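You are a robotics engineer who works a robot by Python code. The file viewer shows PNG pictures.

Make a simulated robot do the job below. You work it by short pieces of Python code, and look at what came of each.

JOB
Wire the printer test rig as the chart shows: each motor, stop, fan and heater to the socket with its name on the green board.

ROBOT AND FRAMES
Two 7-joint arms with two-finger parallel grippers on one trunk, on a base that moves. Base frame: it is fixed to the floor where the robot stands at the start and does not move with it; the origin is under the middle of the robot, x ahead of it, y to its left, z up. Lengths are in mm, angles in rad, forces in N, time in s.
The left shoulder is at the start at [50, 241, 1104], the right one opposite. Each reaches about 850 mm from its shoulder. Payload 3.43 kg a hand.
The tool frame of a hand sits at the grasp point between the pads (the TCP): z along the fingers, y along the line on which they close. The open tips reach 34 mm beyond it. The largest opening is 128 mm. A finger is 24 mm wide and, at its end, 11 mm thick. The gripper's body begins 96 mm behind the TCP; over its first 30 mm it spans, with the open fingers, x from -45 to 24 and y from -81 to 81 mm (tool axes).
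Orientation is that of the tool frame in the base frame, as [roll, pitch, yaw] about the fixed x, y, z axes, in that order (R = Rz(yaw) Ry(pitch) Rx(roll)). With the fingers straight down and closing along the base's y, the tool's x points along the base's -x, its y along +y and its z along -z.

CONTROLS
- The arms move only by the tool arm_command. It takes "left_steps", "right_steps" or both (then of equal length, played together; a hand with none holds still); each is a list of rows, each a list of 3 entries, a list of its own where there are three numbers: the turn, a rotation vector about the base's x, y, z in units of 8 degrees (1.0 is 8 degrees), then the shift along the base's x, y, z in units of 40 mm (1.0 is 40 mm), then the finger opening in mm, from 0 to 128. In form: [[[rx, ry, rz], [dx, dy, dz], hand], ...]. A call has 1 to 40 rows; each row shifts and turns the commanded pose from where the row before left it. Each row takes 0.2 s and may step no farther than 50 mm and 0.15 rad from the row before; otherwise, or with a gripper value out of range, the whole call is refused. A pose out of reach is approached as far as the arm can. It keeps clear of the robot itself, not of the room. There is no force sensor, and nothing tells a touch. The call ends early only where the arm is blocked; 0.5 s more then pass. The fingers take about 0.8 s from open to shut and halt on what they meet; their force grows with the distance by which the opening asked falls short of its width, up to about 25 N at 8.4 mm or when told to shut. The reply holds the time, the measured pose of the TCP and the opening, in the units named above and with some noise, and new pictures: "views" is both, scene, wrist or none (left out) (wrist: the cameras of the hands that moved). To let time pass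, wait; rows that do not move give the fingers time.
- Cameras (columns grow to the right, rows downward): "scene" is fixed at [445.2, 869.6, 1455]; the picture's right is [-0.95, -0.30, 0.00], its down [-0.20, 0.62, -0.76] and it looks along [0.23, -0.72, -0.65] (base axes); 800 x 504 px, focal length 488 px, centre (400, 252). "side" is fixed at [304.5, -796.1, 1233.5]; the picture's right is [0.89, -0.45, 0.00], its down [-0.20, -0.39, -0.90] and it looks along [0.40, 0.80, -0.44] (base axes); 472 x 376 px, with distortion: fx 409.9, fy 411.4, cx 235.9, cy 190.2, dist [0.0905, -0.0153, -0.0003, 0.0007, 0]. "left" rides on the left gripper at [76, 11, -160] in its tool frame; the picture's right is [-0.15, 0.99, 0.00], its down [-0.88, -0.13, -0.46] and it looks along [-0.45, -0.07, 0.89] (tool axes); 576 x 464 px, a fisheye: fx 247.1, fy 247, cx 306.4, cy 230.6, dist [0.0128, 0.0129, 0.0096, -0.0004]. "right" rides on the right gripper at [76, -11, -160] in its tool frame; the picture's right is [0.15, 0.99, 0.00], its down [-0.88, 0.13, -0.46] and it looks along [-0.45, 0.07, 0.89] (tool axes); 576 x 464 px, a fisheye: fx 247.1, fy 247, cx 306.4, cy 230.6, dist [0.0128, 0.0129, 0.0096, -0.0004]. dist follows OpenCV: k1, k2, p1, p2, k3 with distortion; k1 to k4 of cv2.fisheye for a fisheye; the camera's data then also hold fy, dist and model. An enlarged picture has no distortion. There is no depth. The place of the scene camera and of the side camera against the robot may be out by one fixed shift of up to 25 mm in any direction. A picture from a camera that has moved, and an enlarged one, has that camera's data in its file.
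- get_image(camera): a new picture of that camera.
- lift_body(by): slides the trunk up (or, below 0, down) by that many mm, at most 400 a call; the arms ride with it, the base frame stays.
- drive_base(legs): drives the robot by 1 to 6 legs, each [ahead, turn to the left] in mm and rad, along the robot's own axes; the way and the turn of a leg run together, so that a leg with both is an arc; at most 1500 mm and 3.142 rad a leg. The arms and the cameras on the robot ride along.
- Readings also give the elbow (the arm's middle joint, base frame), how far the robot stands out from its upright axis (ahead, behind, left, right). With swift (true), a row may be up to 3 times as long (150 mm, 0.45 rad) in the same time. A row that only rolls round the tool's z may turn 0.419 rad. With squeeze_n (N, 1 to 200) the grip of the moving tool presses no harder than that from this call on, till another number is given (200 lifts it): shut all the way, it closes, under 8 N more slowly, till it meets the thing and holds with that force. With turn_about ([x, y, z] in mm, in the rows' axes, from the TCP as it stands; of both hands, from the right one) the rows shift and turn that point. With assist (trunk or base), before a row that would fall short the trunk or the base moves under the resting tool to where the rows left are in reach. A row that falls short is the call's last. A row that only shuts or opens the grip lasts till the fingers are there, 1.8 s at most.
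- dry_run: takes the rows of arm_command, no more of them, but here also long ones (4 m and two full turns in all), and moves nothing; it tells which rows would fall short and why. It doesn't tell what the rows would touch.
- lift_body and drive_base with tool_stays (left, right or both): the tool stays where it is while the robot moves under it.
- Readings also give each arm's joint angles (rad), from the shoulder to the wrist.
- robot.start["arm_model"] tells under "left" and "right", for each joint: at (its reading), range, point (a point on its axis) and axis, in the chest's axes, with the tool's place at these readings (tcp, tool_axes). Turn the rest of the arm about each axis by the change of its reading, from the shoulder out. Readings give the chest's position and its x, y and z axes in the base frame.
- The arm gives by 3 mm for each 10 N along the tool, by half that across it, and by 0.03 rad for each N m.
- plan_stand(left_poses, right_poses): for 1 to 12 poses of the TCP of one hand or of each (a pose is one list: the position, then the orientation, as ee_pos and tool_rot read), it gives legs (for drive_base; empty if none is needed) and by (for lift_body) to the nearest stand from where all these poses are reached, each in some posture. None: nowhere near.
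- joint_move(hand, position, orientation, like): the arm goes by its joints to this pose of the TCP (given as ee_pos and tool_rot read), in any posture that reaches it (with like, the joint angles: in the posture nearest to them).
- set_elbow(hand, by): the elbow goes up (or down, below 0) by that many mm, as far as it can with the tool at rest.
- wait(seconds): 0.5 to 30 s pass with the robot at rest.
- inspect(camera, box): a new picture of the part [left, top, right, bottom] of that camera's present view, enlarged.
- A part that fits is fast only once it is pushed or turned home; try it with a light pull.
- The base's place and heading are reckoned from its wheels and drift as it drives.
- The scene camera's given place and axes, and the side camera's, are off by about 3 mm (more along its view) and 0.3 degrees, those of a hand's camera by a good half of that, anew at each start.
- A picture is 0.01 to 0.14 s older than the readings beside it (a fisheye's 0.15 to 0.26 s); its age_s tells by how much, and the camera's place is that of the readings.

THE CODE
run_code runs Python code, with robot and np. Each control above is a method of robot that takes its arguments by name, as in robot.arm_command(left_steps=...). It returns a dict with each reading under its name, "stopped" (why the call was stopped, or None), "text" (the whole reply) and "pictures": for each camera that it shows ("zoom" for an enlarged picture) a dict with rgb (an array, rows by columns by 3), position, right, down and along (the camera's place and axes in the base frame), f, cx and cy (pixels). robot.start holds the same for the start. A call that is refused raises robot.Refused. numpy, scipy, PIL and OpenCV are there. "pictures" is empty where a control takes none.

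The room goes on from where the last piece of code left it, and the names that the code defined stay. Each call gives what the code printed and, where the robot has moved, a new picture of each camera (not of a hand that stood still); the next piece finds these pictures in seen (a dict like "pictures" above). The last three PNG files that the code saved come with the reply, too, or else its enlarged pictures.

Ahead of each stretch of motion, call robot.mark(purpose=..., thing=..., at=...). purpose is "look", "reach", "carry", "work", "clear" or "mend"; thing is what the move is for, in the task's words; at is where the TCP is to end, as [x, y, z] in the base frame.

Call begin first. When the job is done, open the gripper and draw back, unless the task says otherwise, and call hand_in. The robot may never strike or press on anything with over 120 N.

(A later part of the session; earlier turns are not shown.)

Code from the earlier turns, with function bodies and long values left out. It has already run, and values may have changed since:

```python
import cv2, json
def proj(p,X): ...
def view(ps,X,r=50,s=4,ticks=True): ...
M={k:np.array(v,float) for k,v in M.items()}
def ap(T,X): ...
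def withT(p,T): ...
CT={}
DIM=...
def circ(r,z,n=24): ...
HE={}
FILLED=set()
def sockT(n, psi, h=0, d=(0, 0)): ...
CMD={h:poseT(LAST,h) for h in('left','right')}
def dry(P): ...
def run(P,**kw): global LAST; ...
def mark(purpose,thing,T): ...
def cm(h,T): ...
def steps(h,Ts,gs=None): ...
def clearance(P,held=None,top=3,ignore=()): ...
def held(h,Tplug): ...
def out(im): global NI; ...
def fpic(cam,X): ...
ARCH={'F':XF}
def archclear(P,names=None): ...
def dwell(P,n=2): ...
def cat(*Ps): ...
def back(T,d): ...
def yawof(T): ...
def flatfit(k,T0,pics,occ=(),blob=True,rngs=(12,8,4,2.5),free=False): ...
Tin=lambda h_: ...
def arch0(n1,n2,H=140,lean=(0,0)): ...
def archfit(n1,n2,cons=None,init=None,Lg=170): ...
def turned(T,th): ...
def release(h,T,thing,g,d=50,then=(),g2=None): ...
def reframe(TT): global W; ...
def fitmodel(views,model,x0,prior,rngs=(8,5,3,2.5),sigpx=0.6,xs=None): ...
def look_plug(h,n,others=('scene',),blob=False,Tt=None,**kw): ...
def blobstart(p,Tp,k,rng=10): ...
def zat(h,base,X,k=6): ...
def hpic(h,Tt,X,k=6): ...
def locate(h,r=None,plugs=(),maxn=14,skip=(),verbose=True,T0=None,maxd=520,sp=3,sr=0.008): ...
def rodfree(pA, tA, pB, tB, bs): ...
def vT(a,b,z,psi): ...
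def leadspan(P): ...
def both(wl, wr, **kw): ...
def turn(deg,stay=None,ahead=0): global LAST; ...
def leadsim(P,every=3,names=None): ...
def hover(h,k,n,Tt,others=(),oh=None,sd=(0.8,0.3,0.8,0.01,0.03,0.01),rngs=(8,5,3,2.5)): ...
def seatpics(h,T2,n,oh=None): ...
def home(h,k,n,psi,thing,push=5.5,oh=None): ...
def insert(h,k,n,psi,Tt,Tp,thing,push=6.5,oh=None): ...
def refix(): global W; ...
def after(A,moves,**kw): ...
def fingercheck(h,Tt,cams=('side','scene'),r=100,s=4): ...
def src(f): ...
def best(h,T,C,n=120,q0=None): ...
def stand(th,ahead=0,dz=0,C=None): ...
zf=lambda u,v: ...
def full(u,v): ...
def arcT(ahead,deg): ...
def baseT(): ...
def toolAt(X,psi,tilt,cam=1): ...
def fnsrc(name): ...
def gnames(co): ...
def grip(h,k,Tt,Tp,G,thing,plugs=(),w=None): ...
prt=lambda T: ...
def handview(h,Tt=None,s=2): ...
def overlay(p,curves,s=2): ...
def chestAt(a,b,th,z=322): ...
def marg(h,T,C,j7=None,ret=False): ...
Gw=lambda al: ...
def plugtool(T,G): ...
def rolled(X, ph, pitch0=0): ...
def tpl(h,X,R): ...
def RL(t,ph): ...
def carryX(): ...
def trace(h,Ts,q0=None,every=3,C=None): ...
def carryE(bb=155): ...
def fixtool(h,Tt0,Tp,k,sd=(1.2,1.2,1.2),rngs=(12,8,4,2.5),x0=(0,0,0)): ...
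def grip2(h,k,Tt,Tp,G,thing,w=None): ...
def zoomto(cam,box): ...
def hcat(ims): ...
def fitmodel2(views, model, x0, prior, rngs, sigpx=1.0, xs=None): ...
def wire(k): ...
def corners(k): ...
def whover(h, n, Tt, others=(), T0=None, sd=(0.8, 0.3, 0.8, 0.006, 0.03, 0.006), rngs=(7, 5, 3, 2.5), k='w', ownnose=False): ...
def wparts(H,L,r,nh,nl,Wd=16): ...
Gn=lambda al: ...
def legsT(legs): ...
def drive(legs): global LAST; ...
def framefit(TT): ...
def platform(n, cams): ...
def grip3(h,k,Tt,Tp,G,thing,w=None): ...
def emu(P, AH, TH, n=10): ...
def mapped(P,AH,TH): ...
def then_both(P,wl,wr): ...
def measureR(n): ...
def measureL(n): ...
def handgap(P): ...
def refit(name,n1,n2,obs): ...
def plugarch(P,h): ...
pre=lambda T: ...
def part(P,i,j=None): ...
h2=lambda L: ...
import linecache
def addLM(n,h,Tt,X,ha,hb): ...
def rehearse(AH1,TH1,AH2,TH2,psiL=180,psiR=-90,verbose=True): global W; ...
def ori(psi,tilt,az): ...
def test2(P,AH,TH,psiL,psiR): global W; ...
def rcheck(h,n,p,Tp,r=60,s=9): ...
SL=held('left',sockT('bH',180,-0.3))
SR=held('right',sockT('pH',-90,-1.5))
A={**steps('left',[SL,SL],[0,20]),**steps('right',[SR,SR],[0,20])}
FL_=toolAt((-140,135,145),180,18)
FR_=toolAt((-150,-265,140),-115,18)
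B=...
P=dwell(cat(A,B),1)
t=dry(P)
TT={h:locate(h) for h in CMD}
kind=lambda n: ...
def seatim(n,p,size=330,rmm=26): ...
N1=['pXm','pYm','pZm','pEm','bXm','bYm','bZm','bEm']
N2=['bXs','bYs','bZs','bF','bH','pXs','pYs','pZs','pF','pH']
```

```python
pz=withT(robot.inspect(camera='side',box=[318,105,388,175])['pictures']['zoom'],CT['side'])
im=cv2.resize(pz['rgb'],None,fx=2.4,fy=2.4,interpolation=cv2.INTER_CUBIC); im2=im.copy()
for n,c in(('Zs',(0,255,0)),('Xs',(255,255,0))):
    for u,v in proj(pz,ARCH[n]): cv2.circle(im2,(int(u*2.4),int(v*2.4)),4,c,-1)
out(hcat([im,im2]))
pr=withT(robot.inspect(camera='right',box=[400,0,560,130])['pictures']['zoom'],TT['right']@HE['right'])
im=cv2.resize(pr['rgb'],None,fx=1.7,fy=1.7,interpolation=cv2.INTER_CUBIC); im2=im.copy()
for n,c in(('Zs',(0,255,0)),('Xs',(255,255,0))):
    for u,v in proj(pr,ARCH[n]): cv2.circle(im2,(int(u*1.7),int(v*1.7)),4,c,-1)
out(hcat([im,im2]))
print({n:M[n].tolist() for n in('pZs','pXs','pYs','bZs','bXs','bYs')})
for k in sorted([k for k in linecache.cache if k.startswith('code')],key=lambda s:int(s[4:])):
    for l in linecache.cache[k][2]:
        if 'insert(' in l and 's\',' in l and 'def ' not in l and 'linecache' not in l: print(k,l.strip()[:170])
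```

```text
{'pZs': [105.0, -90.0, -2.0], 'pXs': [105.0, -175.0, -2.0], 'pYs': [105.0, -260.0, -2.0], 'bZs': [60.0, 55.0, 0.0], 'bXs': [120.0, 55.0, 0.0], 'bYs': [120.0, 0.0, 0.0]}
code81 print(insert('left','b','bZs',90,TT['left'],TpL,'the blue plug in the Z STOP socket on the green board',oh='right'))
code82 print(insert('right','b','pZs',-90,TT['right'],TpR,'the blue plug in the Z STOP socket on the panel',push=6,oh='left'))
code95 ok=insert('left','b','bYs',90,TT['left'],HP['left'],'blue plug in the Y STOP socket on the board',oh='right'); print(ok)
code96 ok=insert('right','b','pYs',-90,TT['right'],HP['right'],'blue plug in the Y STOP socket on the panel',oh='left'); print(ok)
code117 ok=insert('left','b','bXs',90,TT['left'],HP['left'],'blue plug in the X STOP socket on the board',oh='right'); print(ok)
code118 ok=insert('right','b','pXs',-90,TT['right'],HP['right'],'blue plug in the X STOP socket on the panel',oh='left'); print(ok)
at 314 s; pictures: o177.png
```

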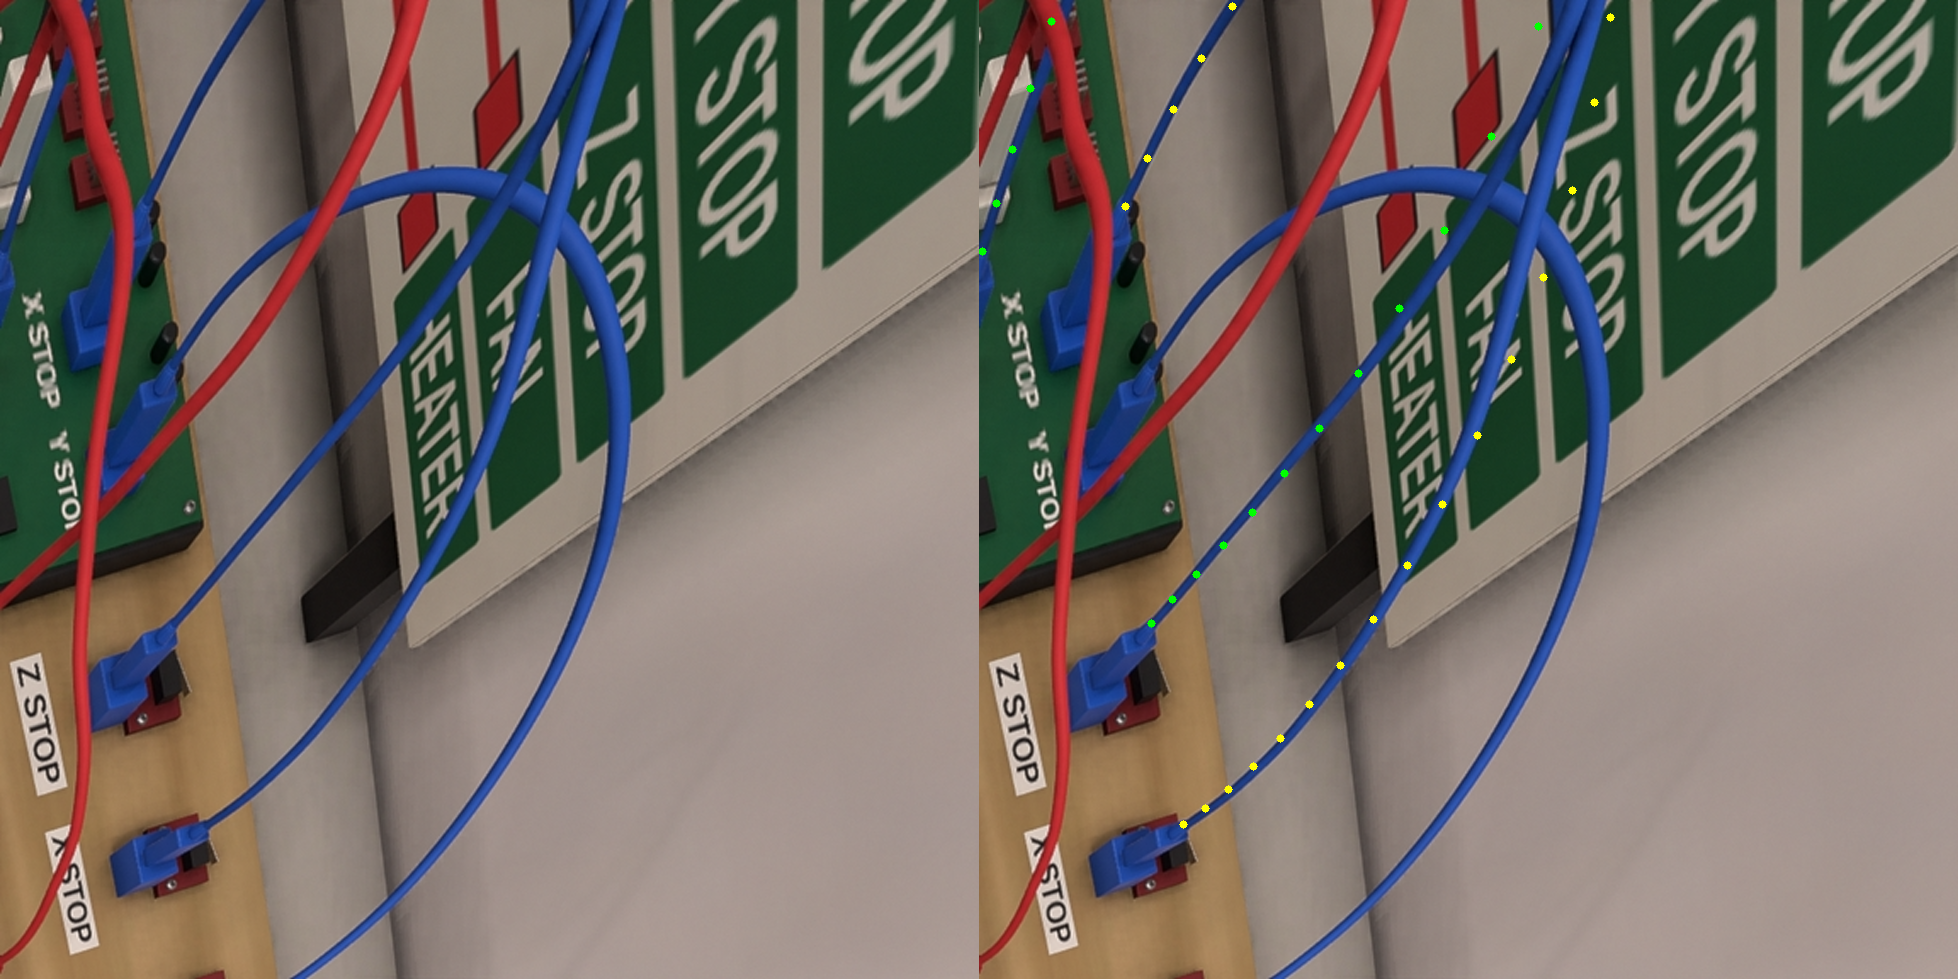

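Request:
hand_in()

```text
Handed in.
```

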